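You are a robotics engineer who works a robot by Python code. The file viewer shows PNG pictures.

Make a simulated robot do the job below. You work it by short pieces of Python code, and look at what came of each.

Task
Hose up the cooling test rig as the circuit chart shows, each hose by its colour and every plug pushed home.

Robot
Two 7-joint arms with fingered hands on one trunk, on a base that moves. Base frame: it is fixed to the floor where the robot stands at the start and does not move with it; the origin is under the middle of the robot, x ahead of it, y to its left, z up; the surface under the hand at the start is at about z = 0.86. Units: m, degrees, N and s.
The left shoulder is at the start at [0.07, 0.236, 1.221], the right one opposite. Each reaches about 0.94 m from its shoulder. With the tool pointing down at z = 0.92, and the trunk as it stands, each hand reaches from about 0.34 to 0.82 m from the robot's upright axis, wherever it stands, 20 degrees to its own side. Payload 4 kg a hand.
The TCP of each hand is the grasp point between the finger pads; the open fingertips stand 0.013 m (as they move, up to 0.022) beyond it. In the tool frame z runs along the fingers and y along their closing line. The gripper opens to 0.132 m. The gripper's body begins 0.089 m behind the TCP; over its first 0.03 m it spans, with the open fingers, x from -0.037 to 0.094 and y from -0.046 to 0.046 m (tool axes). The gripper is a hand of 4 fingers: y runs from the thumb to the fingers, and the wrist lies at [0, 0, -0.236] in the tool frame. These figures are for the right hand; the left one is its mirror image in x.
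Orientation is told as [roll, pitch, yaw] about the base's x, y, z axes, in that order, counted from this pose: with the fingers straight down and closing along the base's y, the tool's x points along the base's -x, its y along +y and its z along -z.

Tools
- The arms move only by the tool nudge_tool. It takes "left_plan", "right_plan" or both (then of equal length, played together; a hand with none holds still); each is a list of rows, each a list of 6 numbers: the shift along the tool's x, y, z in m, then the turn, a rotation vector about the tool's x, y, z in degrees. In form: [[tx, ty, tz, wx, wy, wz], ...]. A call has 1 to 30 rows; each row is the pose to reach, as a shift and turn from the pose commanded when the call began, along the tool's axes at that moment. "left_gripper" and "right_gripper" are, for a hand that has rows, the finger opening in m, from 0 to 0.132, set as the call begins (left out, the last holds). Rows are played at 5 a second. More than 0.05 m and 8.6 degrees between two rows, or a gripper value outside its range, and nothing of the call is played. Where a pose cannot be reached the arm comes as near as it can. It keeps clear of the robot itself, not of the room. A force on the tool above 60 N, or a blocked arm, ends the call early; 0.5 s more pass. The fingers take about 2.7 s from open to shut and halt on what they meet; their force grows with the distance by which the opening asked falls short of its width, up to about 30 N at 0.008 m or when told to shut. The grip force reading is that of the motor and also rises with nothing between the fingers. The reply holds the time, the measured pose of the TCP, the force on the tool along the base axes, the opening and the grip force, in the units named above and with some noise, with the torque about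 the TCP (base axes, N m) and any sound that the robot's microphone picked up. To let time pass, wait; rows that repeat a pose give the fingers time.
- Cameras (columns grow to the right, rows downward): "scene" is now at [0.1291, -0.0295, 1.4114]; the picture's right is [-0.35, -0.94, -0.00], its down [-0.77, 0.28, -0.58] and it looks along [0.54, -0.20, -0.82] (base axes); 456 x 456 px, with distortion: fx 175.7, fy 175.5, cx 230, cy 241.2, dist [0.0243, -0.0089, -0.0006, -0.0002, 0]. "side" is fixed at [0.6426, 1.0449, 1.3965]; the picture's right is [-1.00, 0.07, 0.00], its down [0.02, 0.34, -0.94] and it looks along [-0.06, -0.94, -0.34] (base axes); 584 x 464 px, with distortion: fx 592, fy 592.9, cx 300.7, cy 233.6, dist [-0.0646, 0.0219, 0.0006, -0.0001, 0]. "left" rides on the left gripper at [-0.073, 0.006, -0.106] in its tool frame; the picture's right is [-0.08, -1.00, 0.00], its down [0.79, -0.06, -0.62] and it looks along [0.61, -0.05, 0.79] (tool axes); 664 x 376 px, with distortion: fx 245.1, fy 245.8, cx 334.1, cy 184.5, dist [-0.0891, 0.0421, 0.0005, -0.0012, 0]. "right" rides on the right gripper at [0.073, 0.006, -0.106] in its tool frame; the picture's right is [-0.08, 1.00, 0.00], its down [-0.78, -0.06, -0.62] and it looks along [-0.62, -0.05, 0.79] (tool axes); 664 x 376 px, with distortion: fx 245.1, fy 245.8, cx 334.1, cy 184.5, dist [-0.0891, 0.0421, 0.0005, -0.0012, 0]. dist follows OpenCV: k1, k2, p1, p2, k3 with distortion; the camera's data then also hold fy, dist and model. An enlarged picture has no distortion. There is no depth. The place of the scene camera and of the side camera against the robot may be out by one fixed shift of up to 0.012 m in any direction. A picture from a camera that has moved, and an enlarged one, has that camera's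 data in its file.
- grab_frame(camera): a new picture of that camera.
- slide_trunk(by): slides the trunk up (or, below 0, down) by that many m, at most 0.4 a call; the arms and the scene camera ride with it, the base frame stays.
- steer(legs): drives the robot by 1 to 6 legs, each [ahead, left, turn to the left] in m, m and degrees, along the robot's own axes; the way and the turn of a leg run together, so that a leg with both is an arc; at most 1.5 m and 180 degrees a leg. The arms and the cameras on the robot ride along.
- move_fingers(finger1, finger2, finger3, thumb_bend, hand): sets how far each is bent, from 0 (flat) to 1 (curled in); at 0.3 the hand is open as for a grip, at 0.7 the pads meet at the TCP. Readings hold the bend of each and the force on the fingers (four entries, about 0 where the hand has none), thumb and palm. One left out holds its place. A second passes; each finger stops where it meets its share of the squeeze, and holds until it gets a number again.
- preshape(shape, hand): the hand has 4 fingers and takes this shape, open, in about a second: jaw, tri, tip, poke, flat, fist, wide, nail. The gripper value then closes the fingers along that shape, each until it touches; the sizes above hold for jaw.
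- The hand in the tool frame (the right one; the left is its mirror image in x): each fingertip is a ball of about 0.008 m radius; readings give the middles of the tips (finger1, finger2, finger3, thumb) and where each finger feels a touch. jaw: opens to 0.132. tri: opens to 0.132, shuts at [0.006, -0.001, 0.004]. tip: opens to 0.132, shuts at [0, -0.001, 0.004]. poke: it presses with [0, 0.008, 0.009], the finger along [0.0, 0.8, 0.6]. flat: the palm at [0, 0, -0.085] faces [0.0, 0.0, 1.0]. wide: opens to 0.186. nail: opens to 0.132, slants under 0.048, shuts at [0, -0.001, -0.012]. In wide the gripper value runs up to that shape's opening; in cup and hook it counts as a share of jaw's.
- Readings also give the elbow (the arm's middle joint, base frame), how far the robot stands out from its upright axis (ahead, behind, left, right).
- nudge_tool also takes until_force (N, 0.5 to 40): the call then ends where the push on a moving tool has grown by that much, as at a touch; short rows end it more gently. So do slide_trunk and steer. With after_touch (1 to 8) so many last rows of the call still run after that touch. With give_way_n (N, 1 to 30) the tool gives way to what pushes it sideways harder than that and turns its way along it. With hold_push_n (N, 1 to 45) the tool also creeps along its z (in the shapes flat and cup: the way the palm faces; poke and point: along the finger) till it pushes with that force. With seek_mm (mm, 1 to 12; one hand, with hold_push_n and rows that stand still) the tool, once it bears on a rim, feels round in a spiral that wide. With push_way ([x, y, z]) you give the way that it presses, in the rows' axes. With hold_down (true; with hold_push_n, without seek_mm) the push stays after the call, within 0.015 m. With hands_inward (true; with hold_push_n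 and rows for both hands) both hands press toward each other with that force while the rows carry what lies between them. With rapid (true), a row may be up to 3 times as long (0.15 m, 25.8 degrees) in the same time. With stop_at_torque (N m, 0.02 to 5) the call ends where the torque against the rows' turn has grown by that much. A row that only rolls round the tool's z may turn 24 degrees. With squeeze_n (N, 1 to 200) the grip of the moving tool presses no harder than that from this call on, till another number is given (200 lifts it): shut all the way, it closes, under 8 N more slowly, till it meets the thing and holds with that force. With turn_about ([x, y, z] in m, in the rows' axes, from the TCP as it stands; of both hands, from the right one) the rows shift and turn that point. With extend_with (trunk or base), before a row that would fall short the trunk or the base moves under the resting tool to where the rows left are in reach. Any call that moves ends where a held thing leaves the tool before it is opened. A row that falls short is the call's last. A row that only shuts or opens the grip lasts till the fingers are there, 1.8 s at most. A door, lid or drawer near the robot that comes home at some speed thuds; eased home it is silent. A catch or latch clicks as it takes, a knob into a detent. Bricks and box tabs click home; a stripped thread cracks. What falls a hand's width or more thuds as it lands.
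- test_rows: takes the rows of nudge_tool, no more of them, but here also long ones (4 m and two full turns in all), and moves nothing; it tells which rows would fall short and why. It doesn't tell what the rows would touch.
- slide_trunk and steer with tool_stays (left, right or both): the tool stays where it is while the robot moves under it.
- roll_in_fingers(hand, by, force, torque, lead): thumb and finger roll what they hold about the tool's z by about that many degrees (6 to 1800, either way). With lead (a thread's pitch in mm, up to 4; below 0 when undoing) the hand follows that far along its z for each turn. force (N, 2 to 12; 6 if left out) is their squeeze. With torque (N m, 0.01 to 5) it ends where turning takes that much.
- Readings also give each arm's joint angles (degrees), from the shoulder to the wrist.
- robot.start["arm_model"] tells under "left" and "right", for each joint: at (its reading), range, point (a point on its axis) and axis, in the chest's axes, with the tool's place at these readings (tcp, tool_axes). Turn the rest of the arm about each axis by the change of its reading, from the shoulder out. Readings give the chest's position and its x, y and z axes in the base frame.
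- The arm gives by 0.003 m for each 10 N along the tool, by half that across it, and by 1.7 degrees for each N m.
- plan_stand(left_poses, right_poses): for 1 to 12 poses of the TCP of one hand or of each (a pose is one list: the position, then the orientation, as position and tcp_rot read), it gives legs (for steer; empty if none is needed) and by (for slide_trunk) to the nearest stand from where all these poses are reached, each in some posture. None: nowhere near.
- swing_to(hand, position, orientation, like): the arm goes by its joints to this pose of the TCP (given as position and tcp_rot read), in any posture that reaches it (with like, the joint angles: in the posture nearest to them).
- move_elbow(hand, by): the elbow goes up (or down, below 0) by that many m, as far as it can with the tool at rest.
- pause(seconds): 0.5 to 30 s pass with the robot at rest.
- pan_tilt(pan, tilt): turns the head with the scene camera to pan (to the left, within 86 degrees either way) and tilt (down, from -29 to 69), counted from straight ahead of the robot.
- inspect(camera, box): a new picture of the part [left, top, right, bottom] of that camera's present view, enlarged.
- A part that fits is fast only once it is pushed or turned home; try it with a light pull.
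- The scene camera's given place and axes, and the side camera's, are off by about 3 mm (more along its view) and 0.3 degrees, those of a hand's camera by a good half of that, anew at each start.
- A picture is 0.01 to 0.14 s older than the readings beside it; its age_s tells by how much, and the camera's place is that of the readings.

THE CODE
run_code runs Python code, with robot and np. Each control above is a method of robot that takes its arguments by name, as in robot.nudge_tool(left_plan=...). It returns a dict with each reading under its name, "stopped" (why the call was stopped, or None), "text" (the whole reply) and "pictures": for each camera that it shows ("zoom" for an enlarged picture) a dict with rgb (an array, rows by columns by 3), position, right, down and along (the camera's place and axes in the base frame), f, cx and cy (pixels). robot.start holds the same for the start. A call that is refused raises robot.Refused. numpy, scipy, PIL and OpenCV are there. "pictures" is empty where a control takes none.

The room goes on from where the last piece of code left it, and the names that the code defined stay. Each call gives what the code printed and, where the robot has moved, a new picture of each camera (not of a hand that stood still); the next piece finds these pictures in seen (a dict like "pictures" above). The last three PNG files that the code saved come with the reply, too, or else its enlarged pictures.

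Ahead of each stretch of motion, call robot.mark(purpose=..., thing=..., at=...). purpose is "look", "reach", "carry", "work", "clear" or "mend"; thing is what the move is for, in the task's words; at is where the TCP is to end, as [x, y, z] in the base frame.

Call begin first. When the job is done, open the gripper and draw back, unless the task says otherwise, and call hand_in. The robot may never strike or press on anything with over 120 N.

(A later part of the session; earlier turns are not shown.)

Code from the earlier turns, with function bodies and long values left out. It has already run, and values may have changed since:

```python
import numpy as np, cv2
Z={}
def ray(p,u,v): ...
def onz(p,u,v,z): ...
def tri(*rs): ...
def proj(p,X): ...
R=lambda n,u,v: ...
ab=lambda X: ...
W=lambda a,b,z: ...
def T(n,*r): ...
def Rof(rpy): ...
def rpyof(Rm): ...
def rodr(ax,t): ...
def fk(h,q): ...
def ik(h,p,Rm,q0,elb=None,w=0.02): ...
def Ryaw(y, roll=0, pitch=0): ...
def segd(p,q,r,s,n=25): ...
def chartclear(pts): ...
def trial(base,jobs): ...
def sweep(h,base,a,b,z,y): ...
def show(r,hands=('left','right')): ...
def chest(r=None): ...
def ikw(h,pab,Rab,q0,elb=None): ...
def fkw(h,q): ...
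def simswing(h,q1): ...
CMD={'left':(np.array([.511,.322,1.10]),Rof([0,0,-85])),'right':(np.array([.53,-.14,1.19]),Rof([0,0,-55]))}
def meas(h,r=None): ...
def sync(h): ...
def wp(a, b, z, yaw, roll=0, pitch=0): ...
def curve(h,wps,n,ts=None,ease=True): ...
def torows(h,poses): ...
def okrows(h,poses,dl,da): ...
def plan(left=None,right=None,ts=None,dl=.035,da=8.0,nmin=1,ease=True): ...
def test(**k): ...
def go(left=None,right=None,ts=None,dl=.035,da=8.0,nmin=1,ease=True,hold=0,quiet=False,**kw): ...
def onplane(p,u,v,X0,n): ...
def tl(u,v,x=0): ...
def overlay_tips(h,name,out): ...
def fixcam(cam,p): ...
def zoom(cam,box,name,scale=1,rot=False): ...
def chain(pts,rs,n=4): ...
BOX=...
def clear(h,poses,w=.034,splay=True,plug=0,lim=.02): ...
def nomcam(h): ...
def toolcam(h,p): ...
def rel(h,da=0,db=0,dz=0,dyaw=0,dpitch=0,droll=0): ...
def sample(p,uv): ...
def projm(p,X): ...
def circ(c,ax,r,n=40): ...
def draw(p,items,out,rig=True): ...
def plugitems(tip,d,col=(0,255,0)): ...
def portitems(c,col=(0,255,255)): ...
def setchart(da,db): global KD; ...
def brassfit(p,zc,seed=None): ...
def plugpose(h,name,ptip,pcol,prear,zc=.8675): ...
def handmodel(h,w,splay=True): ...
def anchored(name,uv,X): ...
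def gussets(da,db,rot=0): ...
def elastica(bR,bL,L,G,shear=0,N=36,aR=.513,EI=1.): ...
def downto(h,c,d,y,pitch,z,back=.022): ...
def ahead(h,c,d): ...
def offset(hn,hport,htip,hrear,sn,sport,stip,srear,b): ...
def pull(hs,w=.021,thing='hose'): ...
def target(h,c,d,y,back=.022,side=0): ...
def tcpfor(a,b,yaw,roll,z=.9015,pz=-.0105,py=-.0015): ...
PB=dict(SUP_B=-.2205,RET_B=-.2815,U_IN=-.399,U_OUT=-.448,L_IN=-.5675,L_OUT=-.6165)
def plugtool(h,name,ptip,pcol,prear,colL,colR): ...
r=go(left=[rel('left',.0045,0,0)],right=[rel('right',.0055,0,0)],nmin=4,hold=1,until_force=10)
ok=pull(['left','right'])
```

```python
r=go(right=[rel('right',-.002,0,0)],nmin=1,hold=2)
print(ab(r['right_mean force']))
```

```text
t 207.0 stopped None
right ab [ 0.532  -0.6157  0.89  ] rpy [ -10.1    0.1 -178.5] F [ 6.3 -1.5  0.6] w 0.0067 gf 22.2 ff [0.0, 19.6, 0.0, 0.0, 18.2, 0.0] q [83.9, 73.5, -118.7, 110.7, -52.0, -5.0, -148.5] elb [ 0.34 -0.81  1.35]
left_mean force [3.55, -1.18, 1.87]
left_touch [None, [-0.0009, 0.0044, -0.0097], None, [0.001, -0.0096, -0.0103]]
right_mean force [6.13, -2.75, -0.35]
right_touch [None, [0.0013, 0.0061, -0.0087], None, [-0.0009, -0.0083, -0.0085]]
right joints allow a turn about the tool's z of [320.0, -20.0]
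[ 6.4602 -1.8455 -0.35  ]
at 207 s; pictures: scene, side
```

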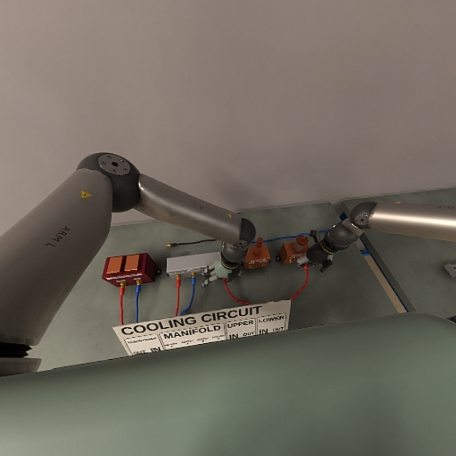

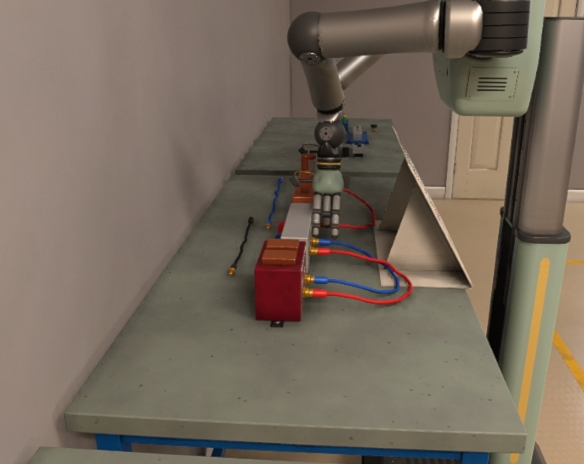

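```python
sync('left');sync('right')
L=[rel('left',.002,0,.001),rel('left',-.008,0,.03),wp(.525,-.262,.985,8,6),wp(.62,-.17,1.005,45,2),wp(.728,-.08,.985,86),wp(.737,-.072,.89,90)]
Rr=[rel('right',.003,0,.001),rel('right',-.010,-.003,.04),wp(.52,-.622,1.03,176,-6),wp(.61,-.54,1.085,140,-2),wp(.73,-.41,1.055,96),wp(.738,-.391,.89,90)]
clear('left',L,.03,lim=.02);clear('right',Rr,.03,lim=.02)
C=test(left=L,right=Rr,ts=[.08,.17,.33,.54,.76,1],dl=.05,da=8.4)
```

```text
left clear: {'manif': (-0.0007, 'f13', 0), 'SUP_A': (0.0001, 'f13', 0), 'SUP_B': (0.0101, 'f2', 0), 'RET_B': (0.0138, 'thumb', 0)}
right clear: {'lower': (0.018, 'thumb', 0), 'lrod': (-0.0037, 'body', 0), 'lpin': (0.0159, 'body', 0), 'L_IN': (0.0048, 'thumb', 0), 'L_OUT': (0.0096, 'thumb', 0), 'upper': (0.0058, 'f13', 5)}
Traceback (most recent call last):
  File "code117", line 6, in <module>
    C=test(left=L,right=Rr,ts=[.08,.17,.33,.54,.76,1],dl=.05,da=8.4)
  File "code15", line 35, in test
    C=plan(**k);r=robot.test_rows(**{h+'_plan':torows(h,C[h]) for h in C});print(len(list(C.values())[0]),'rows:',r['text'][:700]);return C
  File "code15", line 33, in plan
    raise Exception('too long')
Exception: too long
at 207 s; pictures: none, as the robot has not moved
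```

```python
CMD['left']=rel('left',-.002);CMD['right']=rel('right',-.004)
L=[rel('left',0,0,.001),rel('left',-.006,0,.03),wp(.525,-.262,.985,8,6),wp(.62,-.17,1.005,45,2)]
Rr=[rel('right',0,0,.001),rel('right',-.008,-.003,.04),wp(.52,-.622,1.03,176,-6),wp(.61,-.54,1.085,142,-2)]
clear('left',L,.03,lim=.01);clear('right',Rr,.03,lim=.01)
C=test(left=L,right=Rr,ts=[.16,.33,.62,1],dl=.045,da=8.4)
S=dict(CMD)
L_=[wp(.728,-.08,.985,86),wp(.737,-.072,.89,90)];R_=[wp(.73,-.41,1.055,97),wp(.738,-.391,.89,90)]
r=robot.test_rows(left_plan=torows('left',L+L_),right_plan=torows('right',Rr+R_));print(r['text'][:300])
```

```text
left clear: {'manif': (0.0033, 'f13', 0), 'SUP_A': (0.0001, 'f13', 0)}
right clear: {'lrod': (0.0005, 'cam', 0)}
13 rows: every row is in reach
left fingertips at the last pose, as now bent (base frame): [[0.561, -0.181, 1.003], [0.584, -0.251, 1.014], [0.524, -0.21, 1.003], [0.599, -0.271, 1.016]]
right fingertips at the last pose, as now bent (base frame): [[0.486, -0.692, 1.078], [0.518, -0.629, 1.095], [0.455, -0.658, 1.078], [0.536, -0.612, 1.098]]
every row is in reach
left fingertips at the last pose, as now bent (base frame): [[0.645, -0.145, 0.885], [0.71, -0.178, 0.899], [0.639, -0.191, 0.885], [0.734, -0.181, 0.901]]
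right fingertips at the last pose, as now bent (base frame): [[0.594, -0.504, 0.886], [0.663, -0.49, 0.9], [0.601, -0.458,
at 207 s; pictures: scene, side
```

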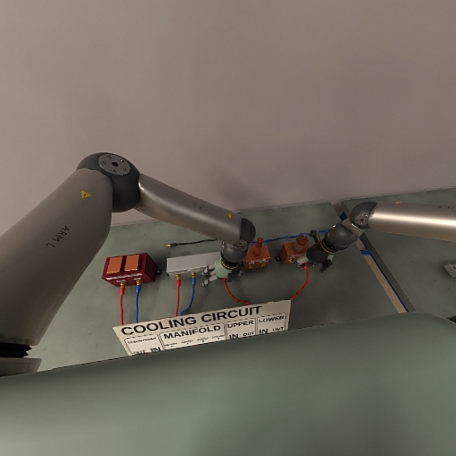

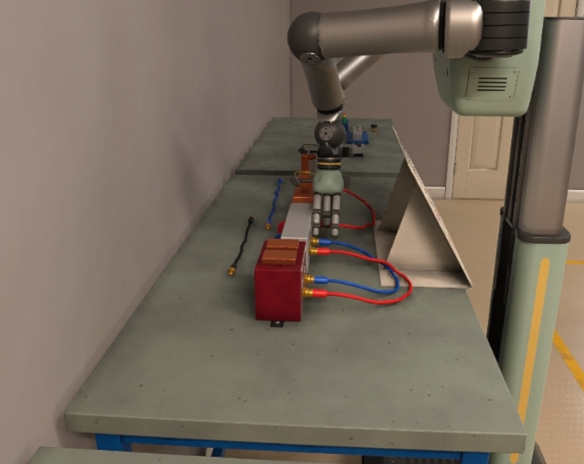

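```python
robot.mark(purpose='clear',thing='long red hose plugs',at=list(W(.525,-.262,.985)))
r=go(left=L,right=Rr,ts=[.15,.33,.62,1],nmin=20,left_gripper=.028,right_gripper=.028)
p=zoom('scene',[150,215,330,305],'sc1',1.6)
p=zoom('side',[290,170,400,260],'gs2',1.5)
```

```text
t 213.5 stopped None
left ab [ 0.6199 -0.1707  1.0025] rpy [ 2.   0.2 44.6] F [-0.7 -0.8  0.1] w 0.0281 gf 0.1 ff [0.0, 0.0, 0.0, 0.0, 0.0, 0.1] q [98.0, 19.8, -112.2, 103.3, -70.8, 4.1, -52.9] elb [0.55 0.08 1.42]
right ab [ 0.6112 -0.539   1.0857] rpy [ -2.1   0.  142.2] F [-0.8  0.7 -0.3] w 0.0286 gf 0.0 ff [0.1, 0.1, 0.0, 0.0, 0.0, 0.0] q [115.4, 56.0, -119.5, 118.1, -74.2, 8.2, -82.3] elb [ 0.42 -0.76  1.46]
left joints allow a turn about the tool's z of [130.0, -230.0]
right joints allow a turn about the tool's z of [250.0, -90.0]
at 214 s; pictures: scene, right, left, side, sc1.png, gs2.png
```

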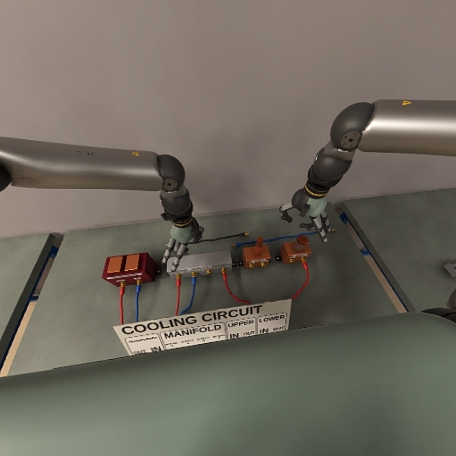

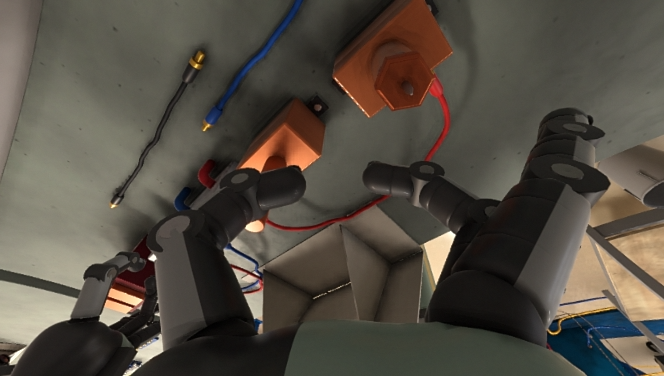

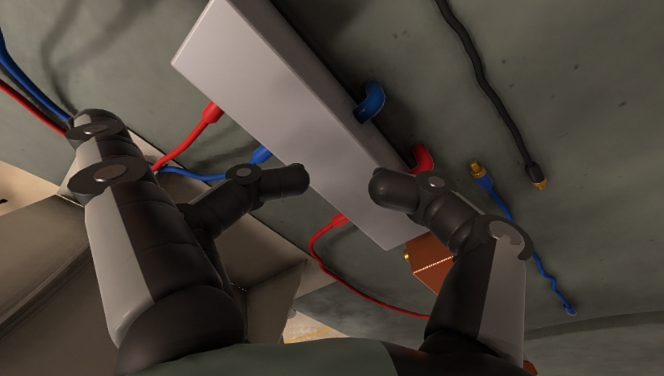

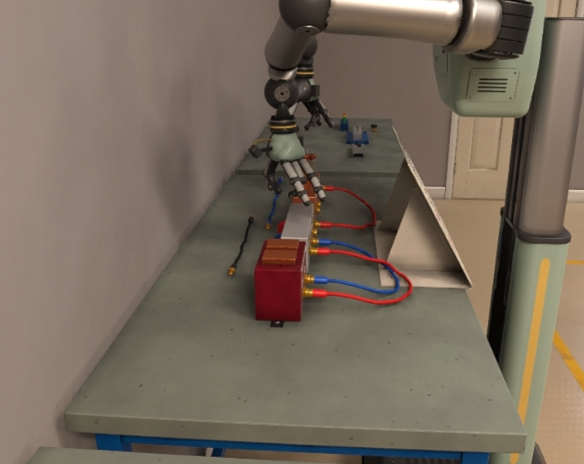

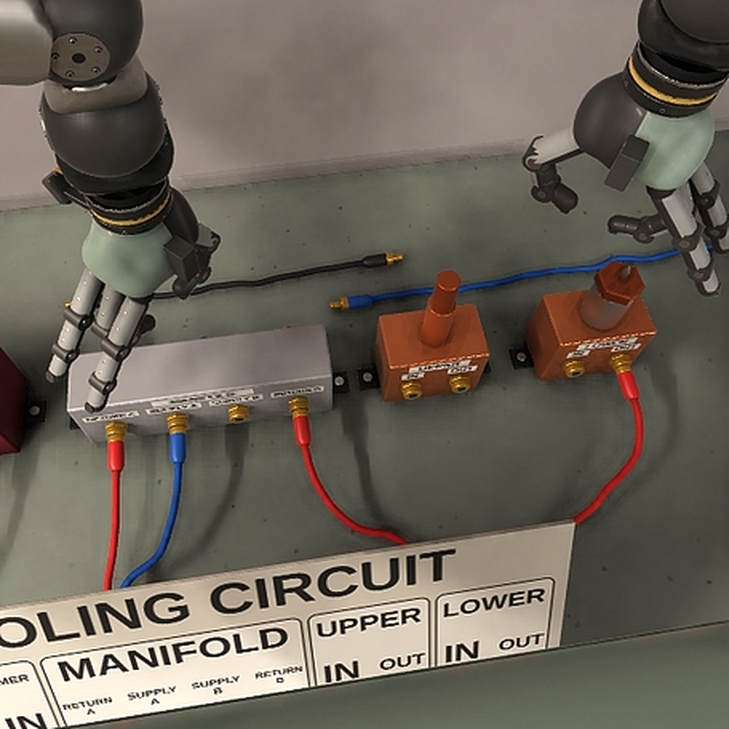

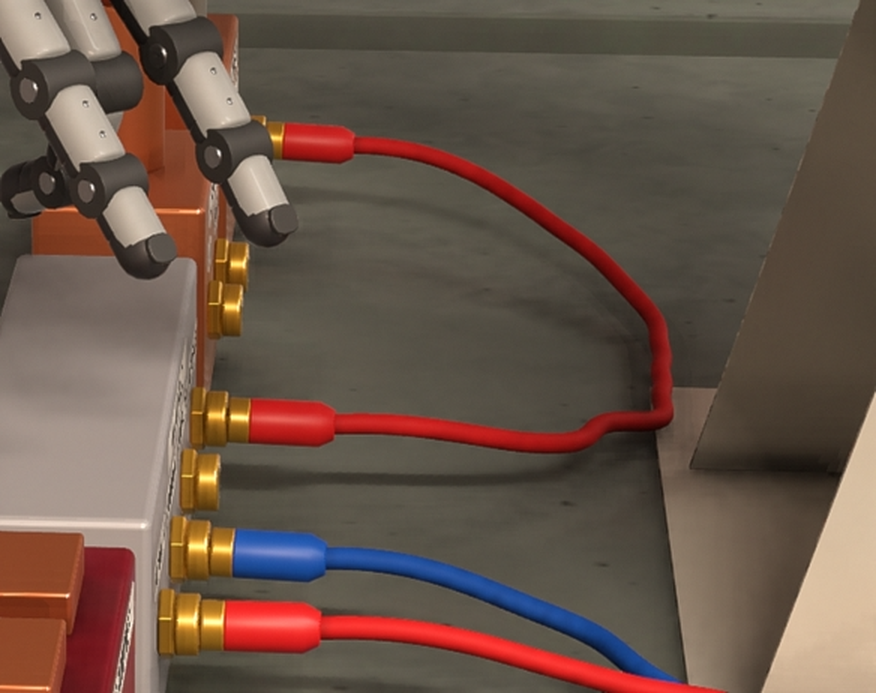

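```python
p=zoom('right',[140,20,340,160],'gr',1.6)
p=zoom('side',[215,205,295,285],'gs2',1.3)
print('manifold top corners by left cam')
p=zoom('left',[160,0,400,140],'gl',1.3)
```

```text
manifold top corners by left cam
at 214 s; pictures: gr.png, gs2.png, gl.png
```

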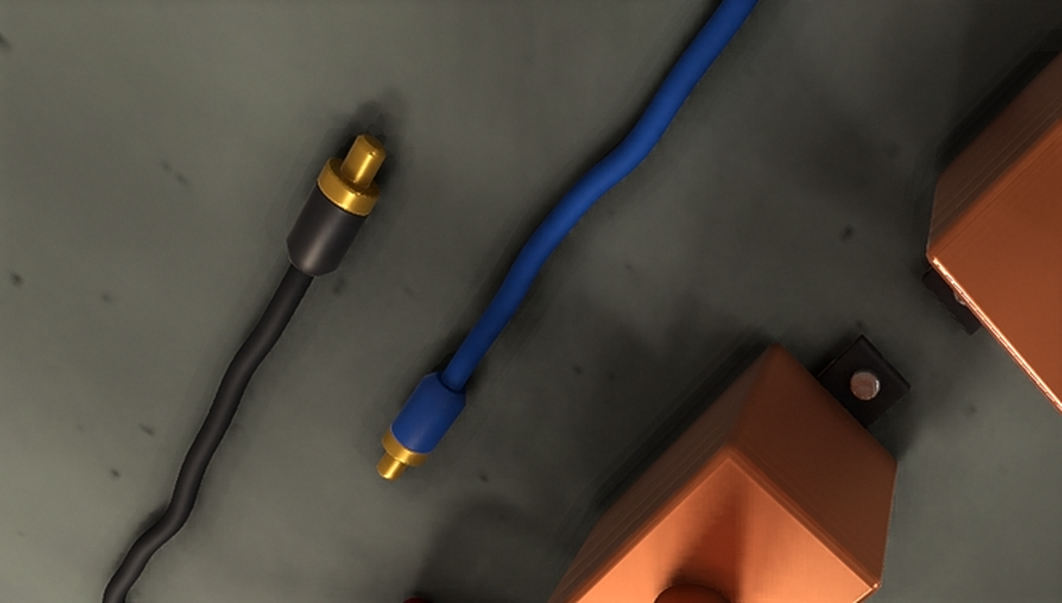

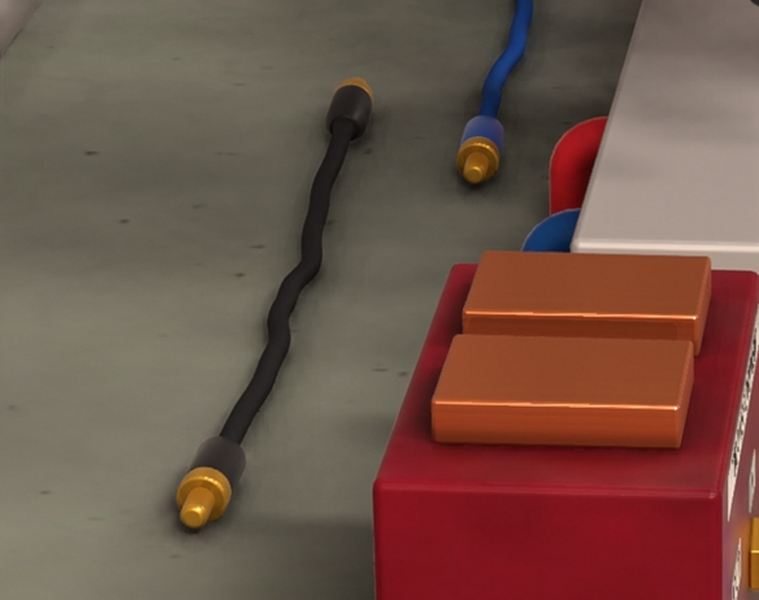

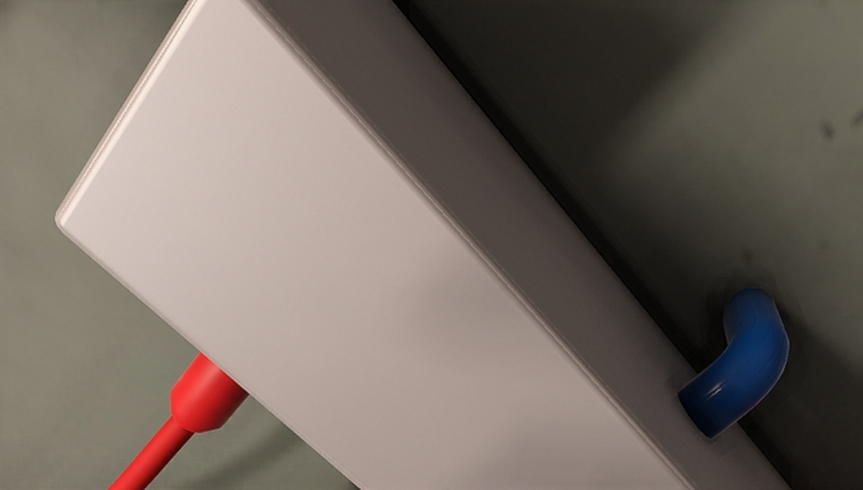

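```python
cr,dr_,yr=plugpose('right','gr',(372,141),(351,181),(303,265))
print('blueL',[ab(onz(Z['gr'],*p,.8675)) for p in((386,473),(402,450),(450,383))])
print('upper back bottom',[ab(onz(Z['gr'],*p,.86)) for p in((773,343),(600,515))])
print('manif back bottom',[ab(onz(Z['gl'],*p,.86)) for p in((394,2),(690,366))],'top',[ab(onz(Z['gl'],*p,.948)) for p in((250,2),(690,488),(57,220))])
print('blackL side',[ab(onz(Z['gs2'],*p,.872)) for p in((194,517),(203,491),(229,441))],'R',ab(onz(Z['gs2'],343,123,.872)))
```

```text
right collar [ 0.7405 -0.4121  0.8675] [ 0.7398 -0.4118  0.8675] len 0.0488 yaw -87.0
blueL [array([ 0.6853, -0.3321,  0.8675]), array([ 0.6859, -0.3446,  0.8675]), array([ 0.6874, -0.3792,  0.8675])]
upper back bottom [array([ 0.6229, -0.4683,  0.86  ]), array([ 0.6231, -0.3718,  0.86  ])]
manif back bottom [array([ 0.6194, -0.0745,  0.86  ]), array([ 0.6197, -0.1926,  0.86  ])] top [array([ 0.6188, -0.074 ,  0.948 ]), array([ 0.6199, -0.1876,  0.948 ]), array([ 0.5634, -0.0684,  0.948 ])]
blackL side [array([ 0.7271, -0.0369,  0.872 ]), array([ 0.7279, -0.0556,  0.872 ]), array([ 0.727 , -0.0932,  0.872 ])] R [ 0.7384 -0.3883  0.872 ]
at 214 s; pictures: none, as the robot has not moved
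```

```python
BOX['manif']=(.5625,.620,-.317,-.068,.86,.948);BOX['upper']=(.5625,.623,-.472,-.375,.86,.95)
robot.mark(purpose='reach',thing='black hose plugs',at=list(W(.732,-.076,.858)))
L_=[wp(.725,-.085,.985,85),wp(.735,-.076,.94,89),wp(.734,-.076,.882,89)];R_=[wp(.73,-.415,1.055,99),wp(.741,-.392,.97,93),wp(.740,-.391,.885,93)]
clear('left',L_,.033,lim=.015);clear('right',R_,.028,lim=.015)
r=go(left=L_,right=R_,ts=[.52,.76,1],nmin=15,left_gripper=.033)
p=zoom('left',[260,90,440,230],'gl',1.5)
p=zoom('right',[234,90,424,230],'gr',1.5)
```

```text
left clear: {'manif': (0.0046, 'f13', 2)}
right clear: {'upper': (0.007, 'f13', 2)}
t 217.7 stopped None
left ab [ 0.7364 -0.0785  0.882 ] rpy [ 0.1  0.  88.8] F [0.5 0.4 0. ] w 0.0311 gf 0.0 ff [0.0, 0.1, 0.1, 0.0, 0.0, 0.0] q [83.0, 21.3, -115.4, 70.3, -61.3, 2.8, -39.9] elb [0.54 0.09 1.33]
right ab [ 0.7396 -0.3901  0.8847] rpy [ 0.  -0.1 93. ] F [0.4 0.1 0.1] w 0.0286 gf 0.0 ff [0.0, 0.0, 0.0, 0.1, 0.1, 0.1] q [85.2, 16.7, -119.8, 69.1, -58.9, 6.2, -37.7] elb [ 0.55 -0.56  1.34]
left joints allow a turn about the tool's z of [150.0, -230.0]
right joints allow a turn about the tool's z of [230.0, -150.0]
at 218 s; pictures: scene, right, left, side, gl.png, gr.png
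```

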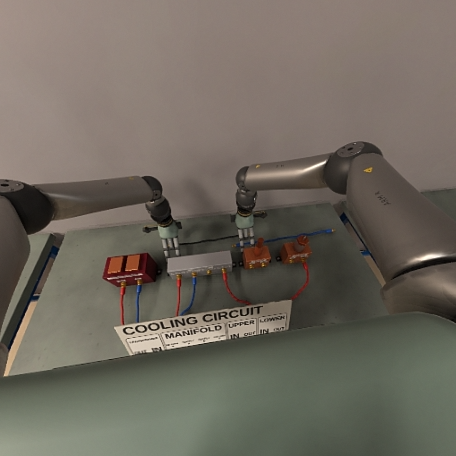

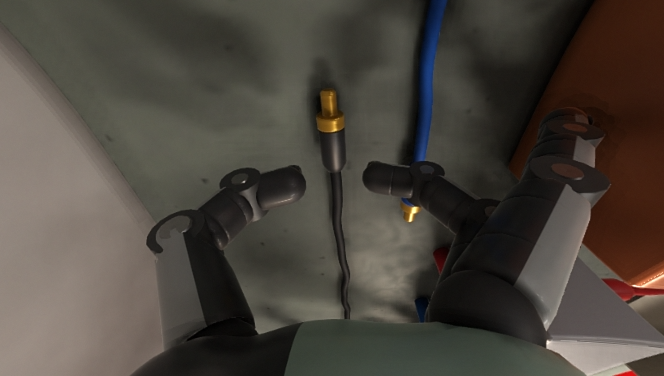

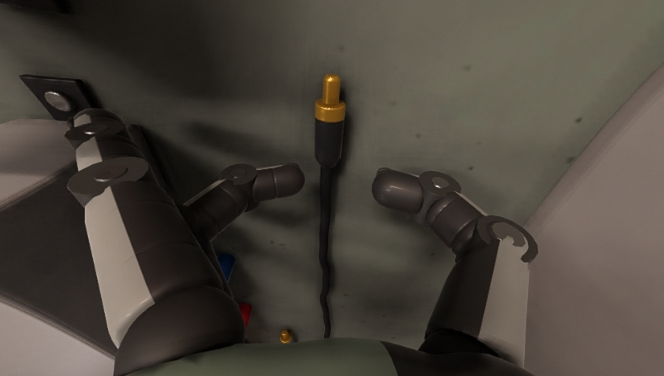

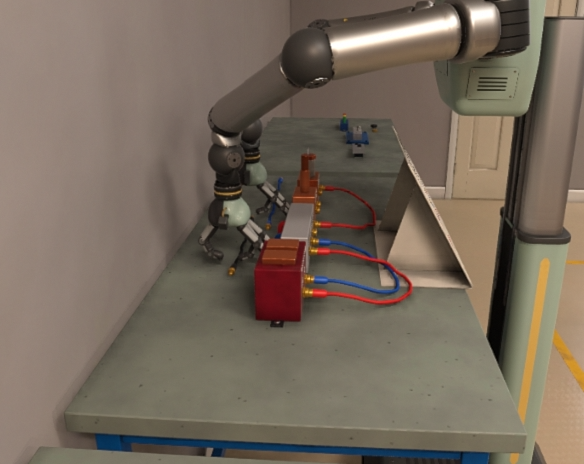

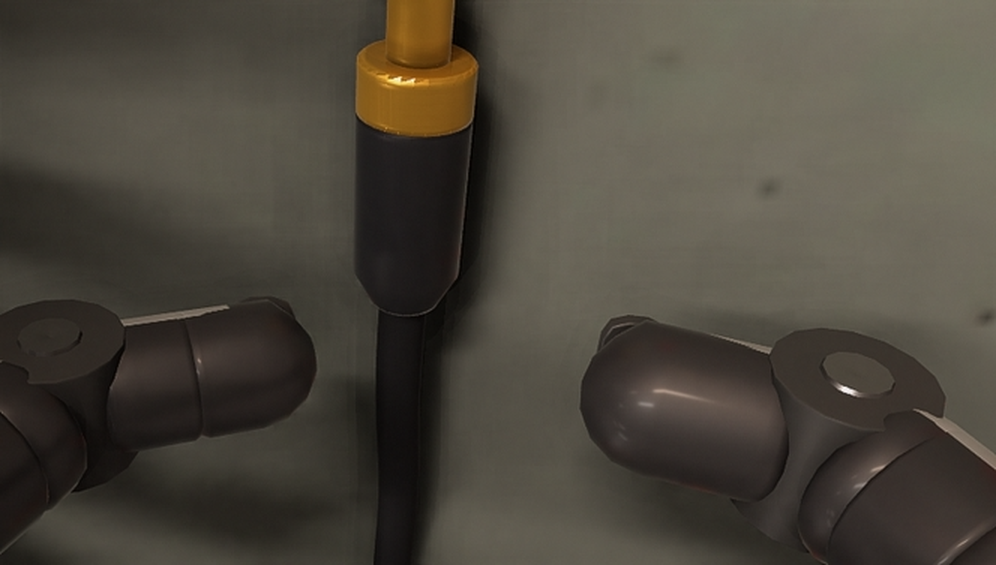

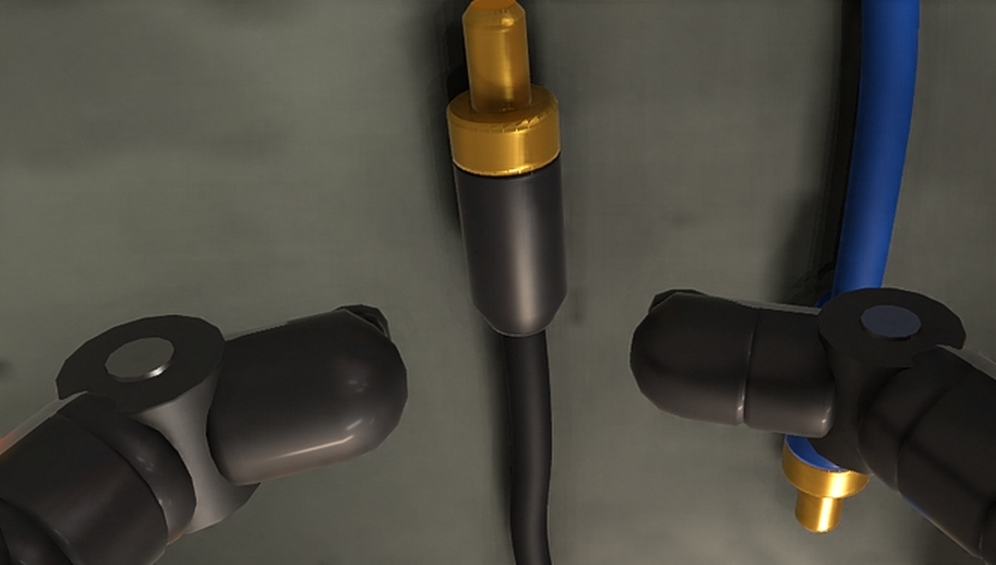

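```python
p=zoom('left',[260,60,420,180],'gl',1.4)
p=zoom('right',[250,75,410,195],'gr',1.4)
```

```text
at 218 s; pictures: gl.png, gr.png
```

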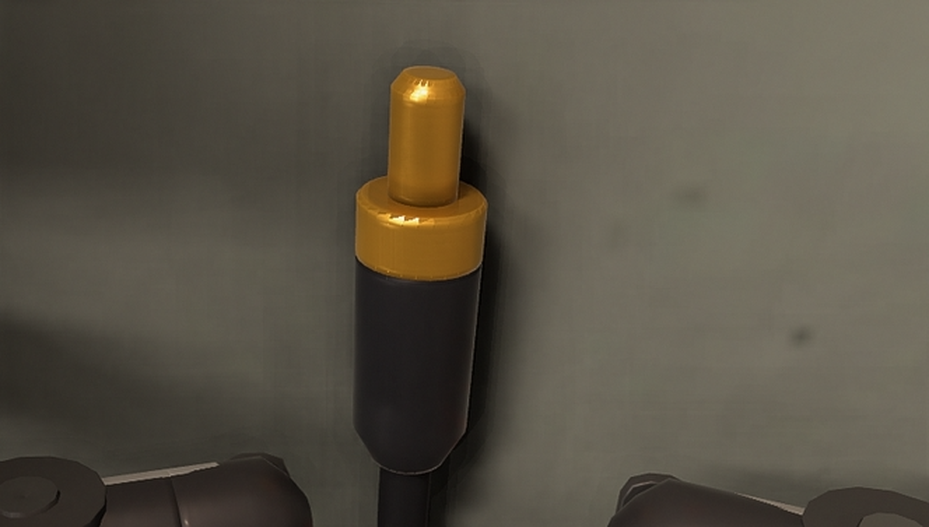

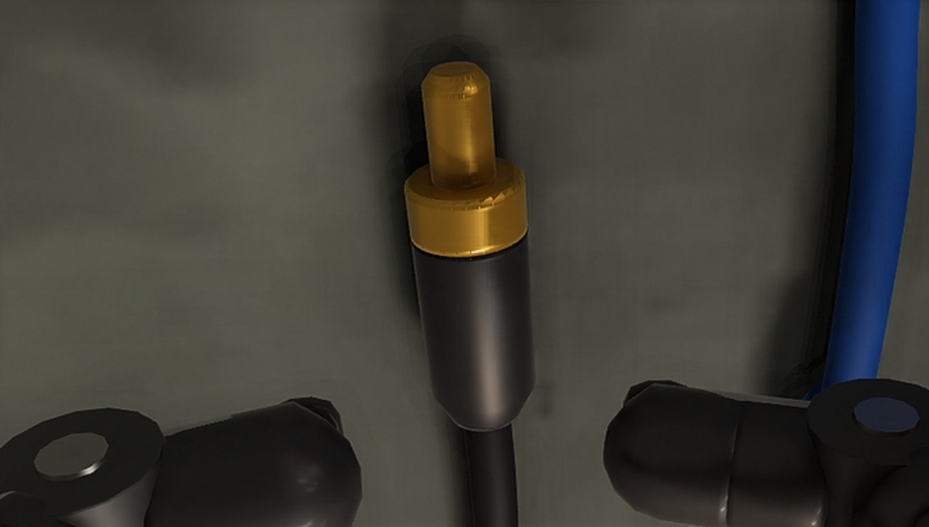

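```python
cl,dl_,yl=plugpose('left','gl',(429,73),(422,198),(405,461))
cr,dr_,yr=plugpose('right','gr',(455,70),(465,183),(487,418))
dL,dyL,zL=target('left',cl,dl_,yl,back=.021);dR,dyR,zR=target('right',cr,dr_,yr,back=.0215)
aL=meas('left')[0][0]+dL[0]
if aL<.732: dL[0]+=.732-aL
print(dL,dR)
r=go(left=[rel('left',dL[0],dL[1],(.858-zL)*.45,dyL),rel('left',dL[0],dL[1],.858-zL,dyL)],right=[rel('right',dR[0],dR[1],(.858-zR)*.45,dyR),rel('right',dR[0],dR[1],.858-zR,dyR)],nmin=6,until_force=6)
p=zoom('left',[250,90,440,230],'gl',1.5)
p=zoom('right',[234,90,424,230],'gr',1.5)
```

```text
left collar [ 0.7278 -0.0508  0.8675] [ 0.7299 -0.0502  0.8675] len 0.0505 yaw 89.2
right collar [ 0.7394 -0.4132  0.8675] [ 0.7398 -0.4116  0.8675] len 0.0487 yaw -86.9
left to [ 0.7285 -0.0715  0.8675] dyaw 0.3
right to [ 0.7385 -0.3909  0.8675] dyaw 0.1
[-0.0044  0.007 ] [-0.0011 -0.0008]
t 219.8 stopped stopped in row 6 (left hand): the force on the tool changed by as much as was asked; the commanded pose now lies on the row's line, as far along as the tool got
left ab [ 0.7312 -0.0704  0.8587] rpy [ 0.4  0.2 89.4] F [ 3.9  0.5 -1.1] w 0.0331 gf 0.2 ff [0.1, 0.0, 3.6, 0.0, 0.1, 0.0] q [80.6, 21.2, -116.1, 68.0, -59.4, 2.6, -41.1] elb [0.54 0.08 1.32]
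right ab [ 0.7377 -0.3919  0.8596] rpy [ 0.1 -0.1 93. ] F [-0.5 -1.2  0.5] w 0.0285 gf 0.0 ff [0.0, 0.0, 0.0, 0.0, 0.0, 0.1] q [82.5, 15.6, -120.5, 65.9, -57.1, 5.9, -39.0] elb [ 0.55 -0.55  1.32]
left_touch [None, None, [0.0271, 0.1105, -0.0091], None]
left joints allow a turn about the tool's z of [150.0, -230.0]
right joints allow a turn about the tool's z of [240.0, -150.0]
stopped in row 6 (left hand) the force on the tool changed by as much as was asked; the commanded pose now lies on the row's line, as far along as the tool got
at 220 s; pictures: scene, right, left, side, gl.png, gr.png
```

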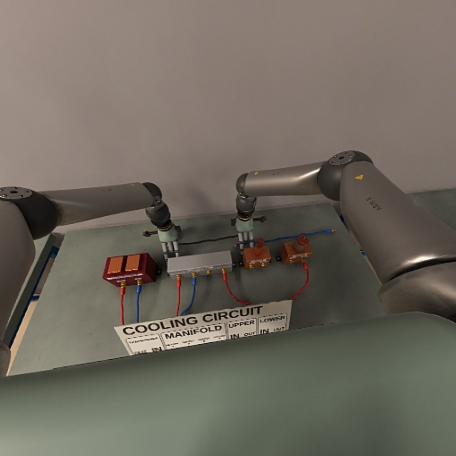

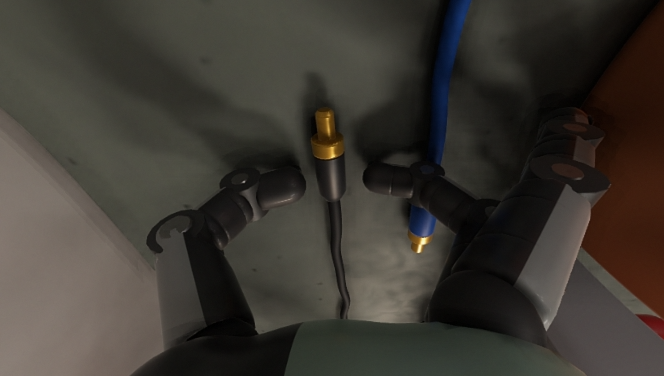

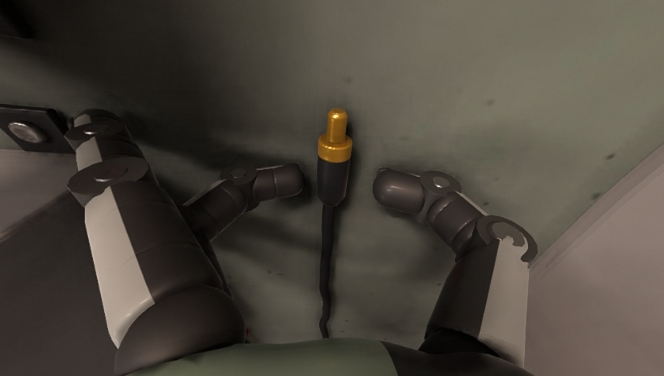

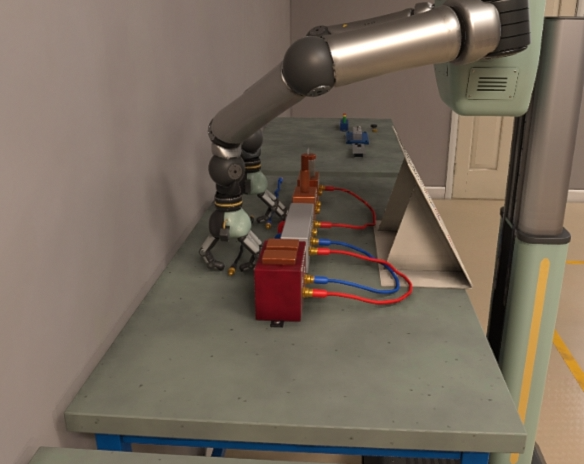

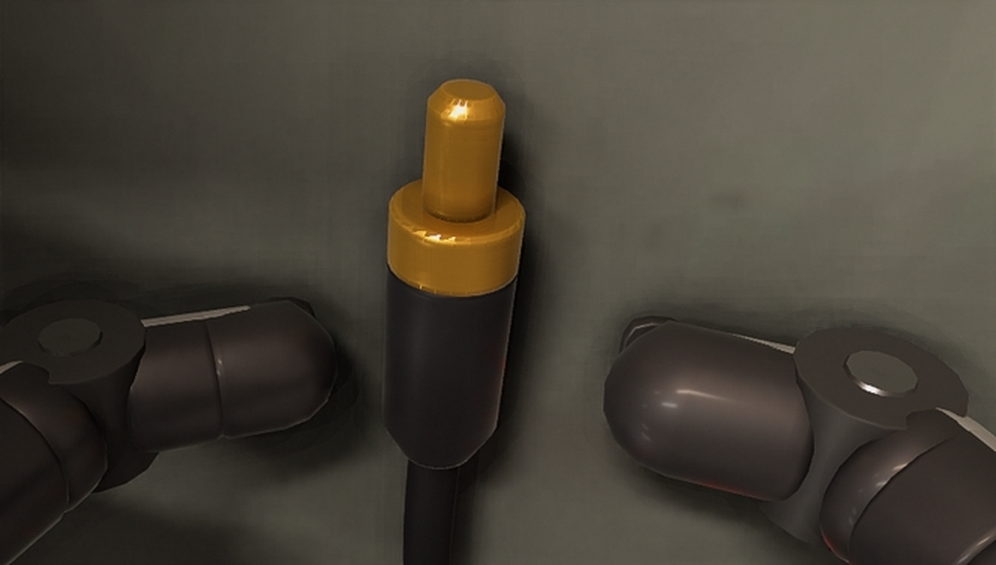

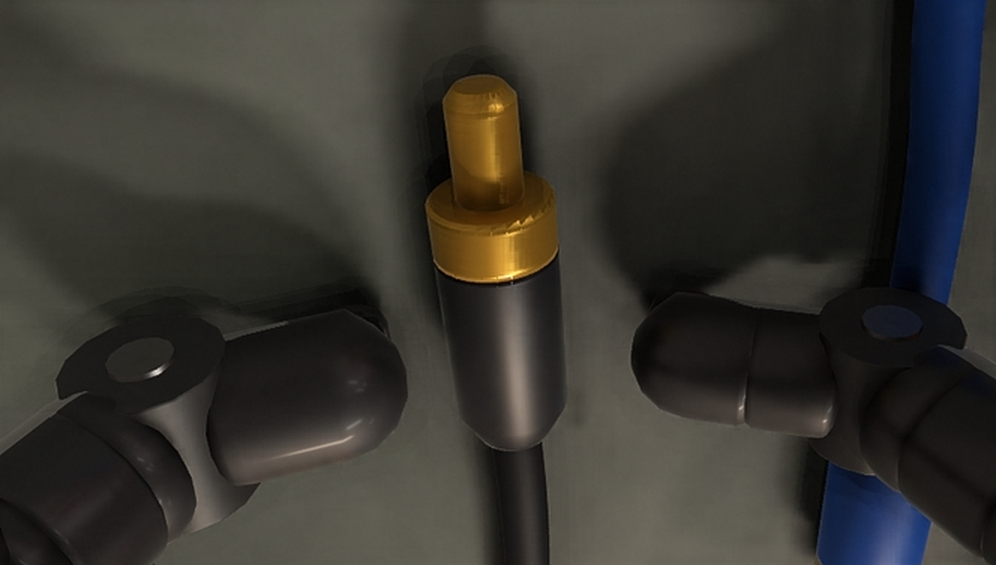

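```python
r=go(left=[rel('left',.0012,0,-.0008),rel('left',.0012,0,-.0008)],right=[rel('right',.0005,.0003,-.0018),rel('right',.0005,.0003,-.0018)],ts=[.2,1],nmin=7,left_gripper=0,right_gripper=0,squeeze_n=22)
p=zoom('left',[250,90,440,230],'gl',1.5)
p=zoom('right',[234,90,424,230],'gr',1.5)
```

```text
t 221.7 stopped None
left ab [ 0.7296 -0.0711  0.8595] rpy [ 0.6  0.4 89.2] F [-1.6  0.4  3.6] w 0.009 gf 21.9 ff [1.5, 18.4, 2.2, 0.0, 18.3, 0.0] q [80.6, 21.2, -116.0, 67.9, -59.4, 2.9, -41.4] elb [0.54 0.08 1.32]
right ab [ 0.737  -0.3907  0.8583] rpy [ 0.4 -0.1 93. ] F [-2.1 -0.1  3.2] w 0.009 gf 22.1 ff [1.9, 18.1, 2.1, 0.0, 18.0, 0.0] q [82.3, 15.0, -120.6, 64.8, -57.3, 6.7, -39.4] elb [ 0.55 -0.55  1.33]
left_mean force [0.31, 0.13, 1.15]
left_touch [[-0.0228, 0.0966, 0.0002], [0.0002, 0.0049, -0.0121], [0.0232, 0.0959, 0.0007], [0.0005, -0.0091, -0.0138]]
right_mean force [-0.53, 0.19, 1.72]
right_touch [[0.0233, 0.0962, 0.0001], [0.0006, 0.0064, -0.0113], [-0.0227, 0.0955, 0.0005], [0.0002, -0.0094, -0.0131]]
left joints allow a turn about the tool's z of [150.0, -230.0]
right joints allow a turn about the tool's z of [240.0, -150.0]
at 222 s; pictures: scene, right, left, side, gl.png, gr.png
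```

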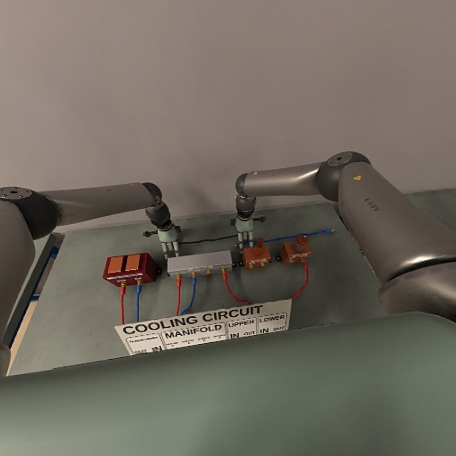

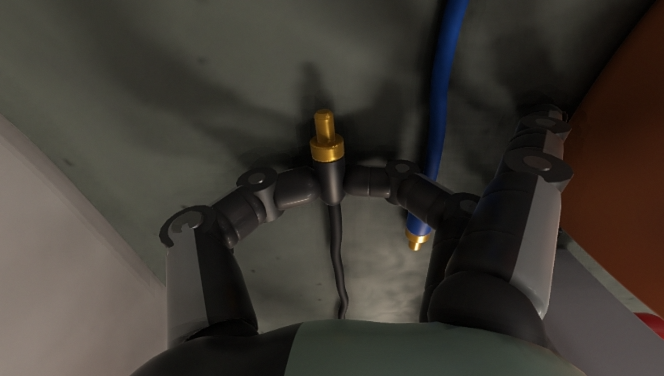

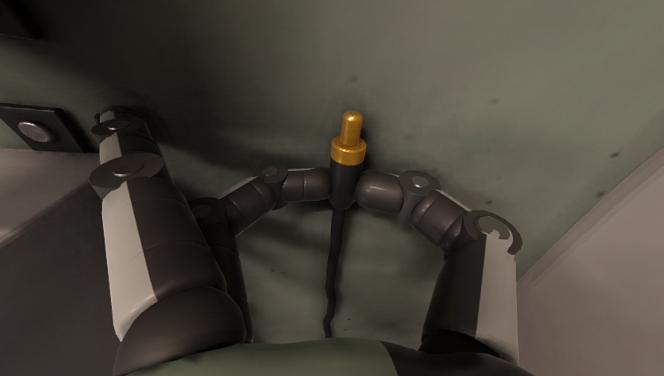

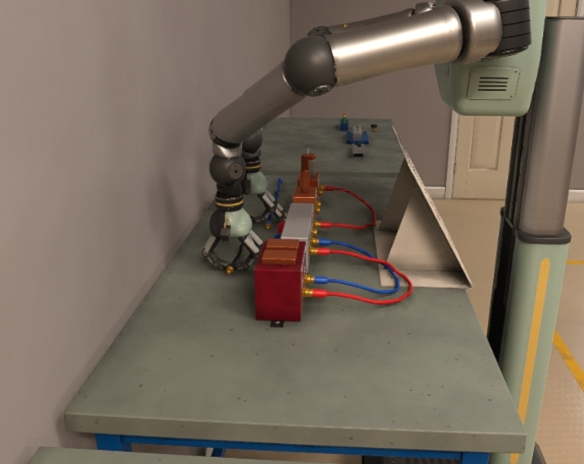

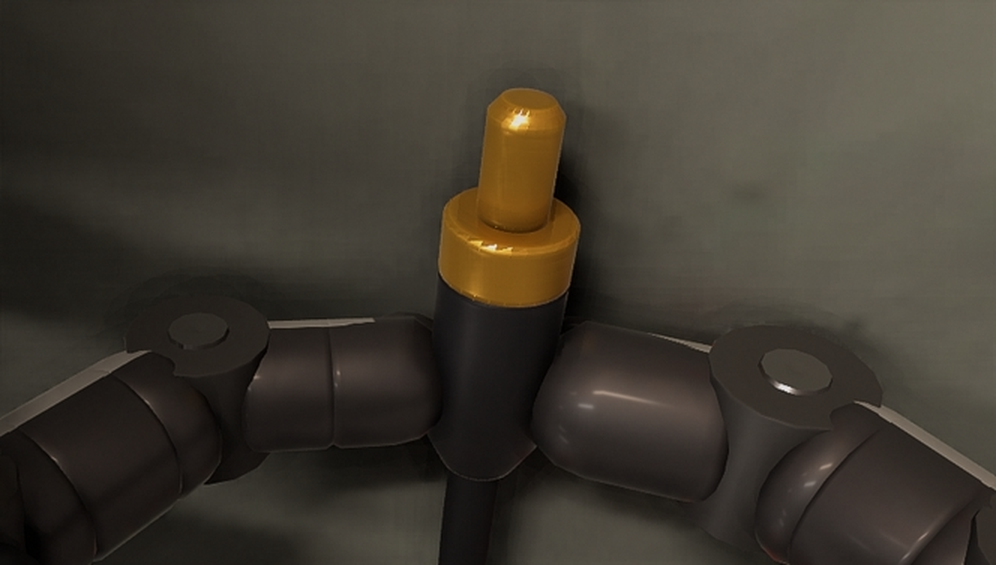

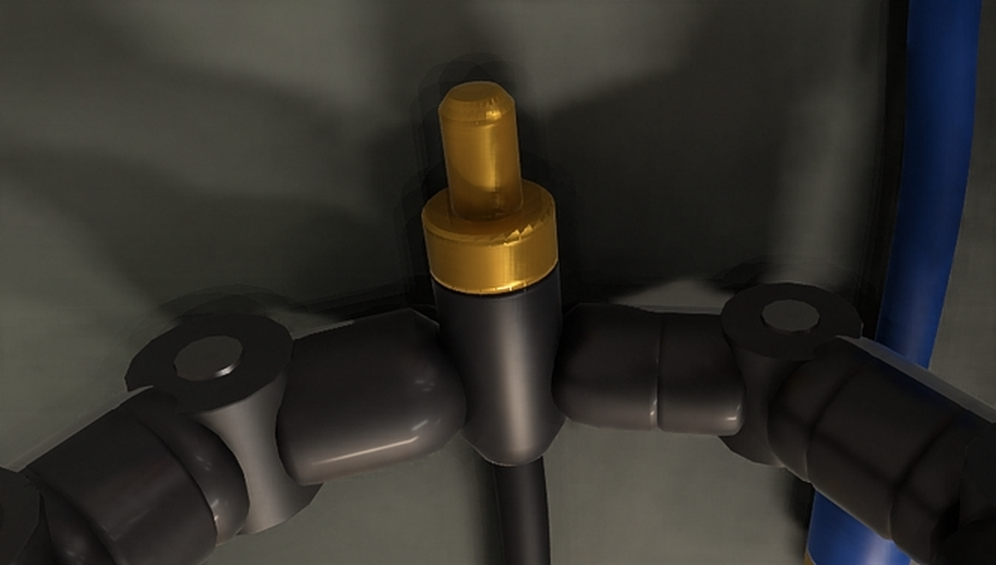

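```python
robot.mark(purpose='carry',thing='black hose to Lower IN and Upper OUT',at=list(W(.501,-.564,.891)))
L1=[wp(.734,-.0715,.885,89.2),wp(.735,-.072,1.00,89.5),wp(.715,-.072,1.078,90),wp(.66,-.072,1.098,90)]
R1=[wp(.740,-.3905,.885,93),wp(.738,-.390,1.00,92),wp(.715,-.390,1.078,91),wp(.66,-.390,1.098,90.5)]
clear('left',L1,.012,lim=.03);clear('right',R1,.012,lim=.03)
r=go(left=L1,right=R1,dl=.03)
if not r['stopped'] and r['left_grip_width']>.005 and r['right_grip_width']>.005:
    r=robot.steer(legs=[[0,-.18,0]]);show(r);sync('left');sync('right');print(r['robot x, y, heading'],ab(r['robot x, y, heading'][:2]+[0]))
```

```text
left clear: {'manif': (0.0037, 'f13', 0)}
right clear: {'upper': (0.0058, 'f13', 0), 'urod': (0.0137, 'f13', 2)}
t 225.0 stopped None
left ab [ 0.6578 -0.0726  1.0964] rpy [-0.4  0.2 89.7] F [ 0.4  0.7 -0.6] w 0.0089 gf 21.9 ff [0.0, 18.6, 0.0, 0.0, 18.7, 0.0] q [111.4, 34.3, -114.6, 107.1, -73.0, 12.6, -19.2] elb [0.5  0.16 1.48]
right ab [ 0.6589 -0.3906  1.0976] rpy [-0.3  0.  90.5] F [ 0.1 -0.1  0.1] w 0.0089 gf 21.6 ff [0.0, 18.6, 0.0, 0.0, 18.5, 0.1] q [111.0, 29.3, -113.9, 105.2, -72.4, 13.7, -16.2] elb [ 0.51 -0.63  1.49]
left_touch [None, [-0.0003, 0.0059, -0.0113], None, [0.0002, -0.0093, -0.0127]]
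right_touch [None, [0.0004, 0.0053, -0.0118], None, [0.0008, -0.0089, -0.0128]]
left joints allow a turn about the tool's z of [160.0, -190.0]
right joints allow a turn about the tool's z of [190.0, -160.0]
t 226.5 stopped None
left ab [ 0.658  -0.2577  1.0974] rpy [-0.2 -0.2 89.8] F [0.  0.5 0.2] w 0.0089 gf 21.7 ff [0.0, 18.7, 0.1, 0.0, 18.7, 0.1] q [111.4, 34.5, -114.7, 107.1, -73.0, 12.7, -19.5] elb [ 0.5  -0.02  1.48]
right ab [ 0.6605 -0.5759  1.0966] rpy [-0.1 -0.3 90.6] F [-0.8 -0.9 -0.4] w 0.0089 gf 21.8 ff [0.0, 18.6, 0.1, 0.0, 18.6, 0.0] q [110.9, 29.0, -113.8, 105.0, -72.4, 13.8, -16.0] elb [ 0.52 -0.81  1.49]
[0.0824, -0.4483, -7.9] [ 0.1456 -0.4319  0.    ]
at 227 s; pictures: scene, right, left, side
```

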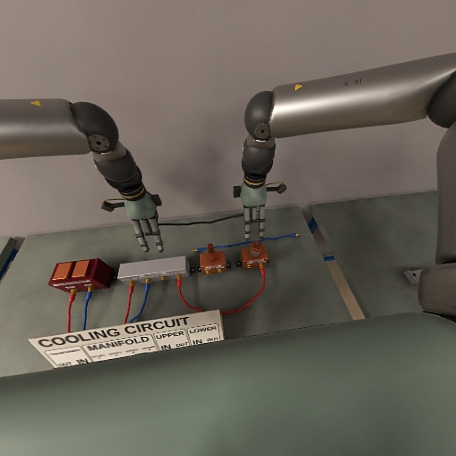

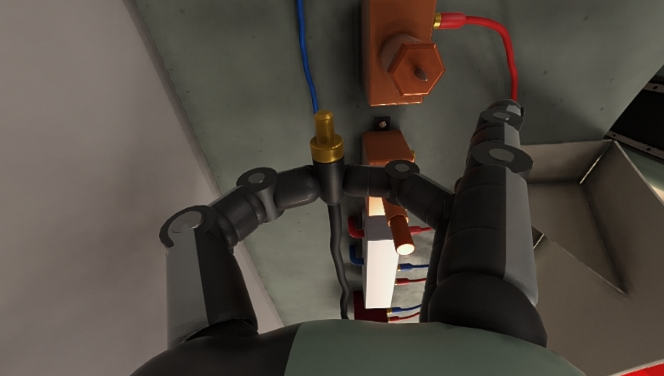

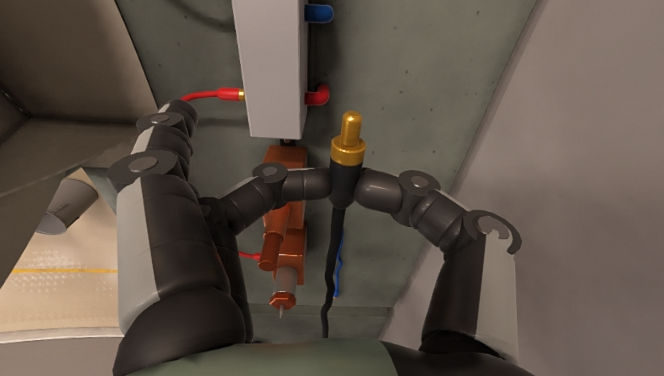

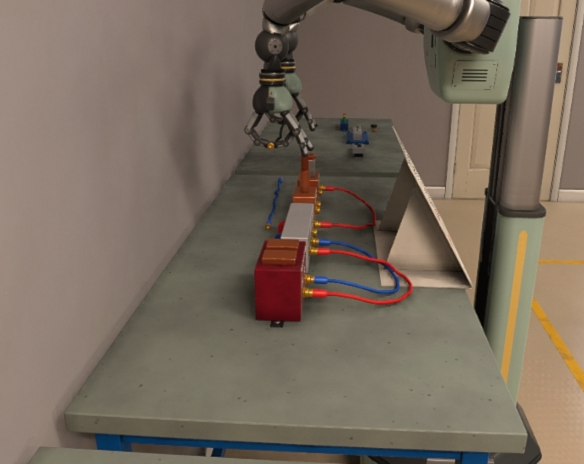

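```python
FR=tcpfor(.503,PB['L_IN'],180,20,pz=-.012,py=0);print(FR[0])
R2=[wp(.58,-.578,1.096,92),wp(.52,-.58,1.06,105,3),wp(.504,-.574,1.005,140,11),wp(.503,-.568,.96,175,19),FR]
L2=[wp(.58,-.261,1.096,89),wp(.52,-.266,1.065,80),wp(.505,-.288,1.02,62),wp(.50,-.315,.99,47),wp(.50,-.325,.965,42)]
clear('left',L2,.012,lim=.03);clear('right',R2,.012,lim=.03)
C=test(left=L2,right=R2,ts=[.14,.3,.54,.78,1],nmin=30)
for i in range(0,30,3): print(round(np.linalg.norm(C['left'][i][0]-C['right'][i][0]),3),round(rpyof(C['right'][i][1])[2]%360-rpyof(C['left'][i][1])[2]),end=' | ')
p=zoom('scene',[170,215,310,325],'sc1',1.6)
```

```text
[ 0.503  -0.5716  0.8902]
left clear: {}
right clear: {'lpin': (0.0212, 'cam', 4), 'lrod': (0.0071, 'cam', 4), 'lower': (0.0255, 'cam', 4), 'L_OUT': (0.0227, 'f13', 4)}
30 rows: every row is in reach
left fingertips at the last pose, as now bent (base frame): [[0.425, -0.311, 0.959], [0.444, -0.381, 0.976], [0.381, -0.329, 0.963], [0.458, -0.402, 0.978]]
right fingertips at the last pose, as now bent (base frame): [[0.429, -0.715, 0.918], [0.417, -0.638, 0.906], [0.384, -0.704, 0.915], [0.42, -0.615, 0.898]]
0.318 1 | 0.318 2 | 0.317 6 | 0.314 24 | 0.303 49 | 0.286 78 | 0.268 108 | 0.255 128 | 0.252 134 | 0.254 137 |
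at 227 s; pictures: scene, right, left, side, sc1.png
```

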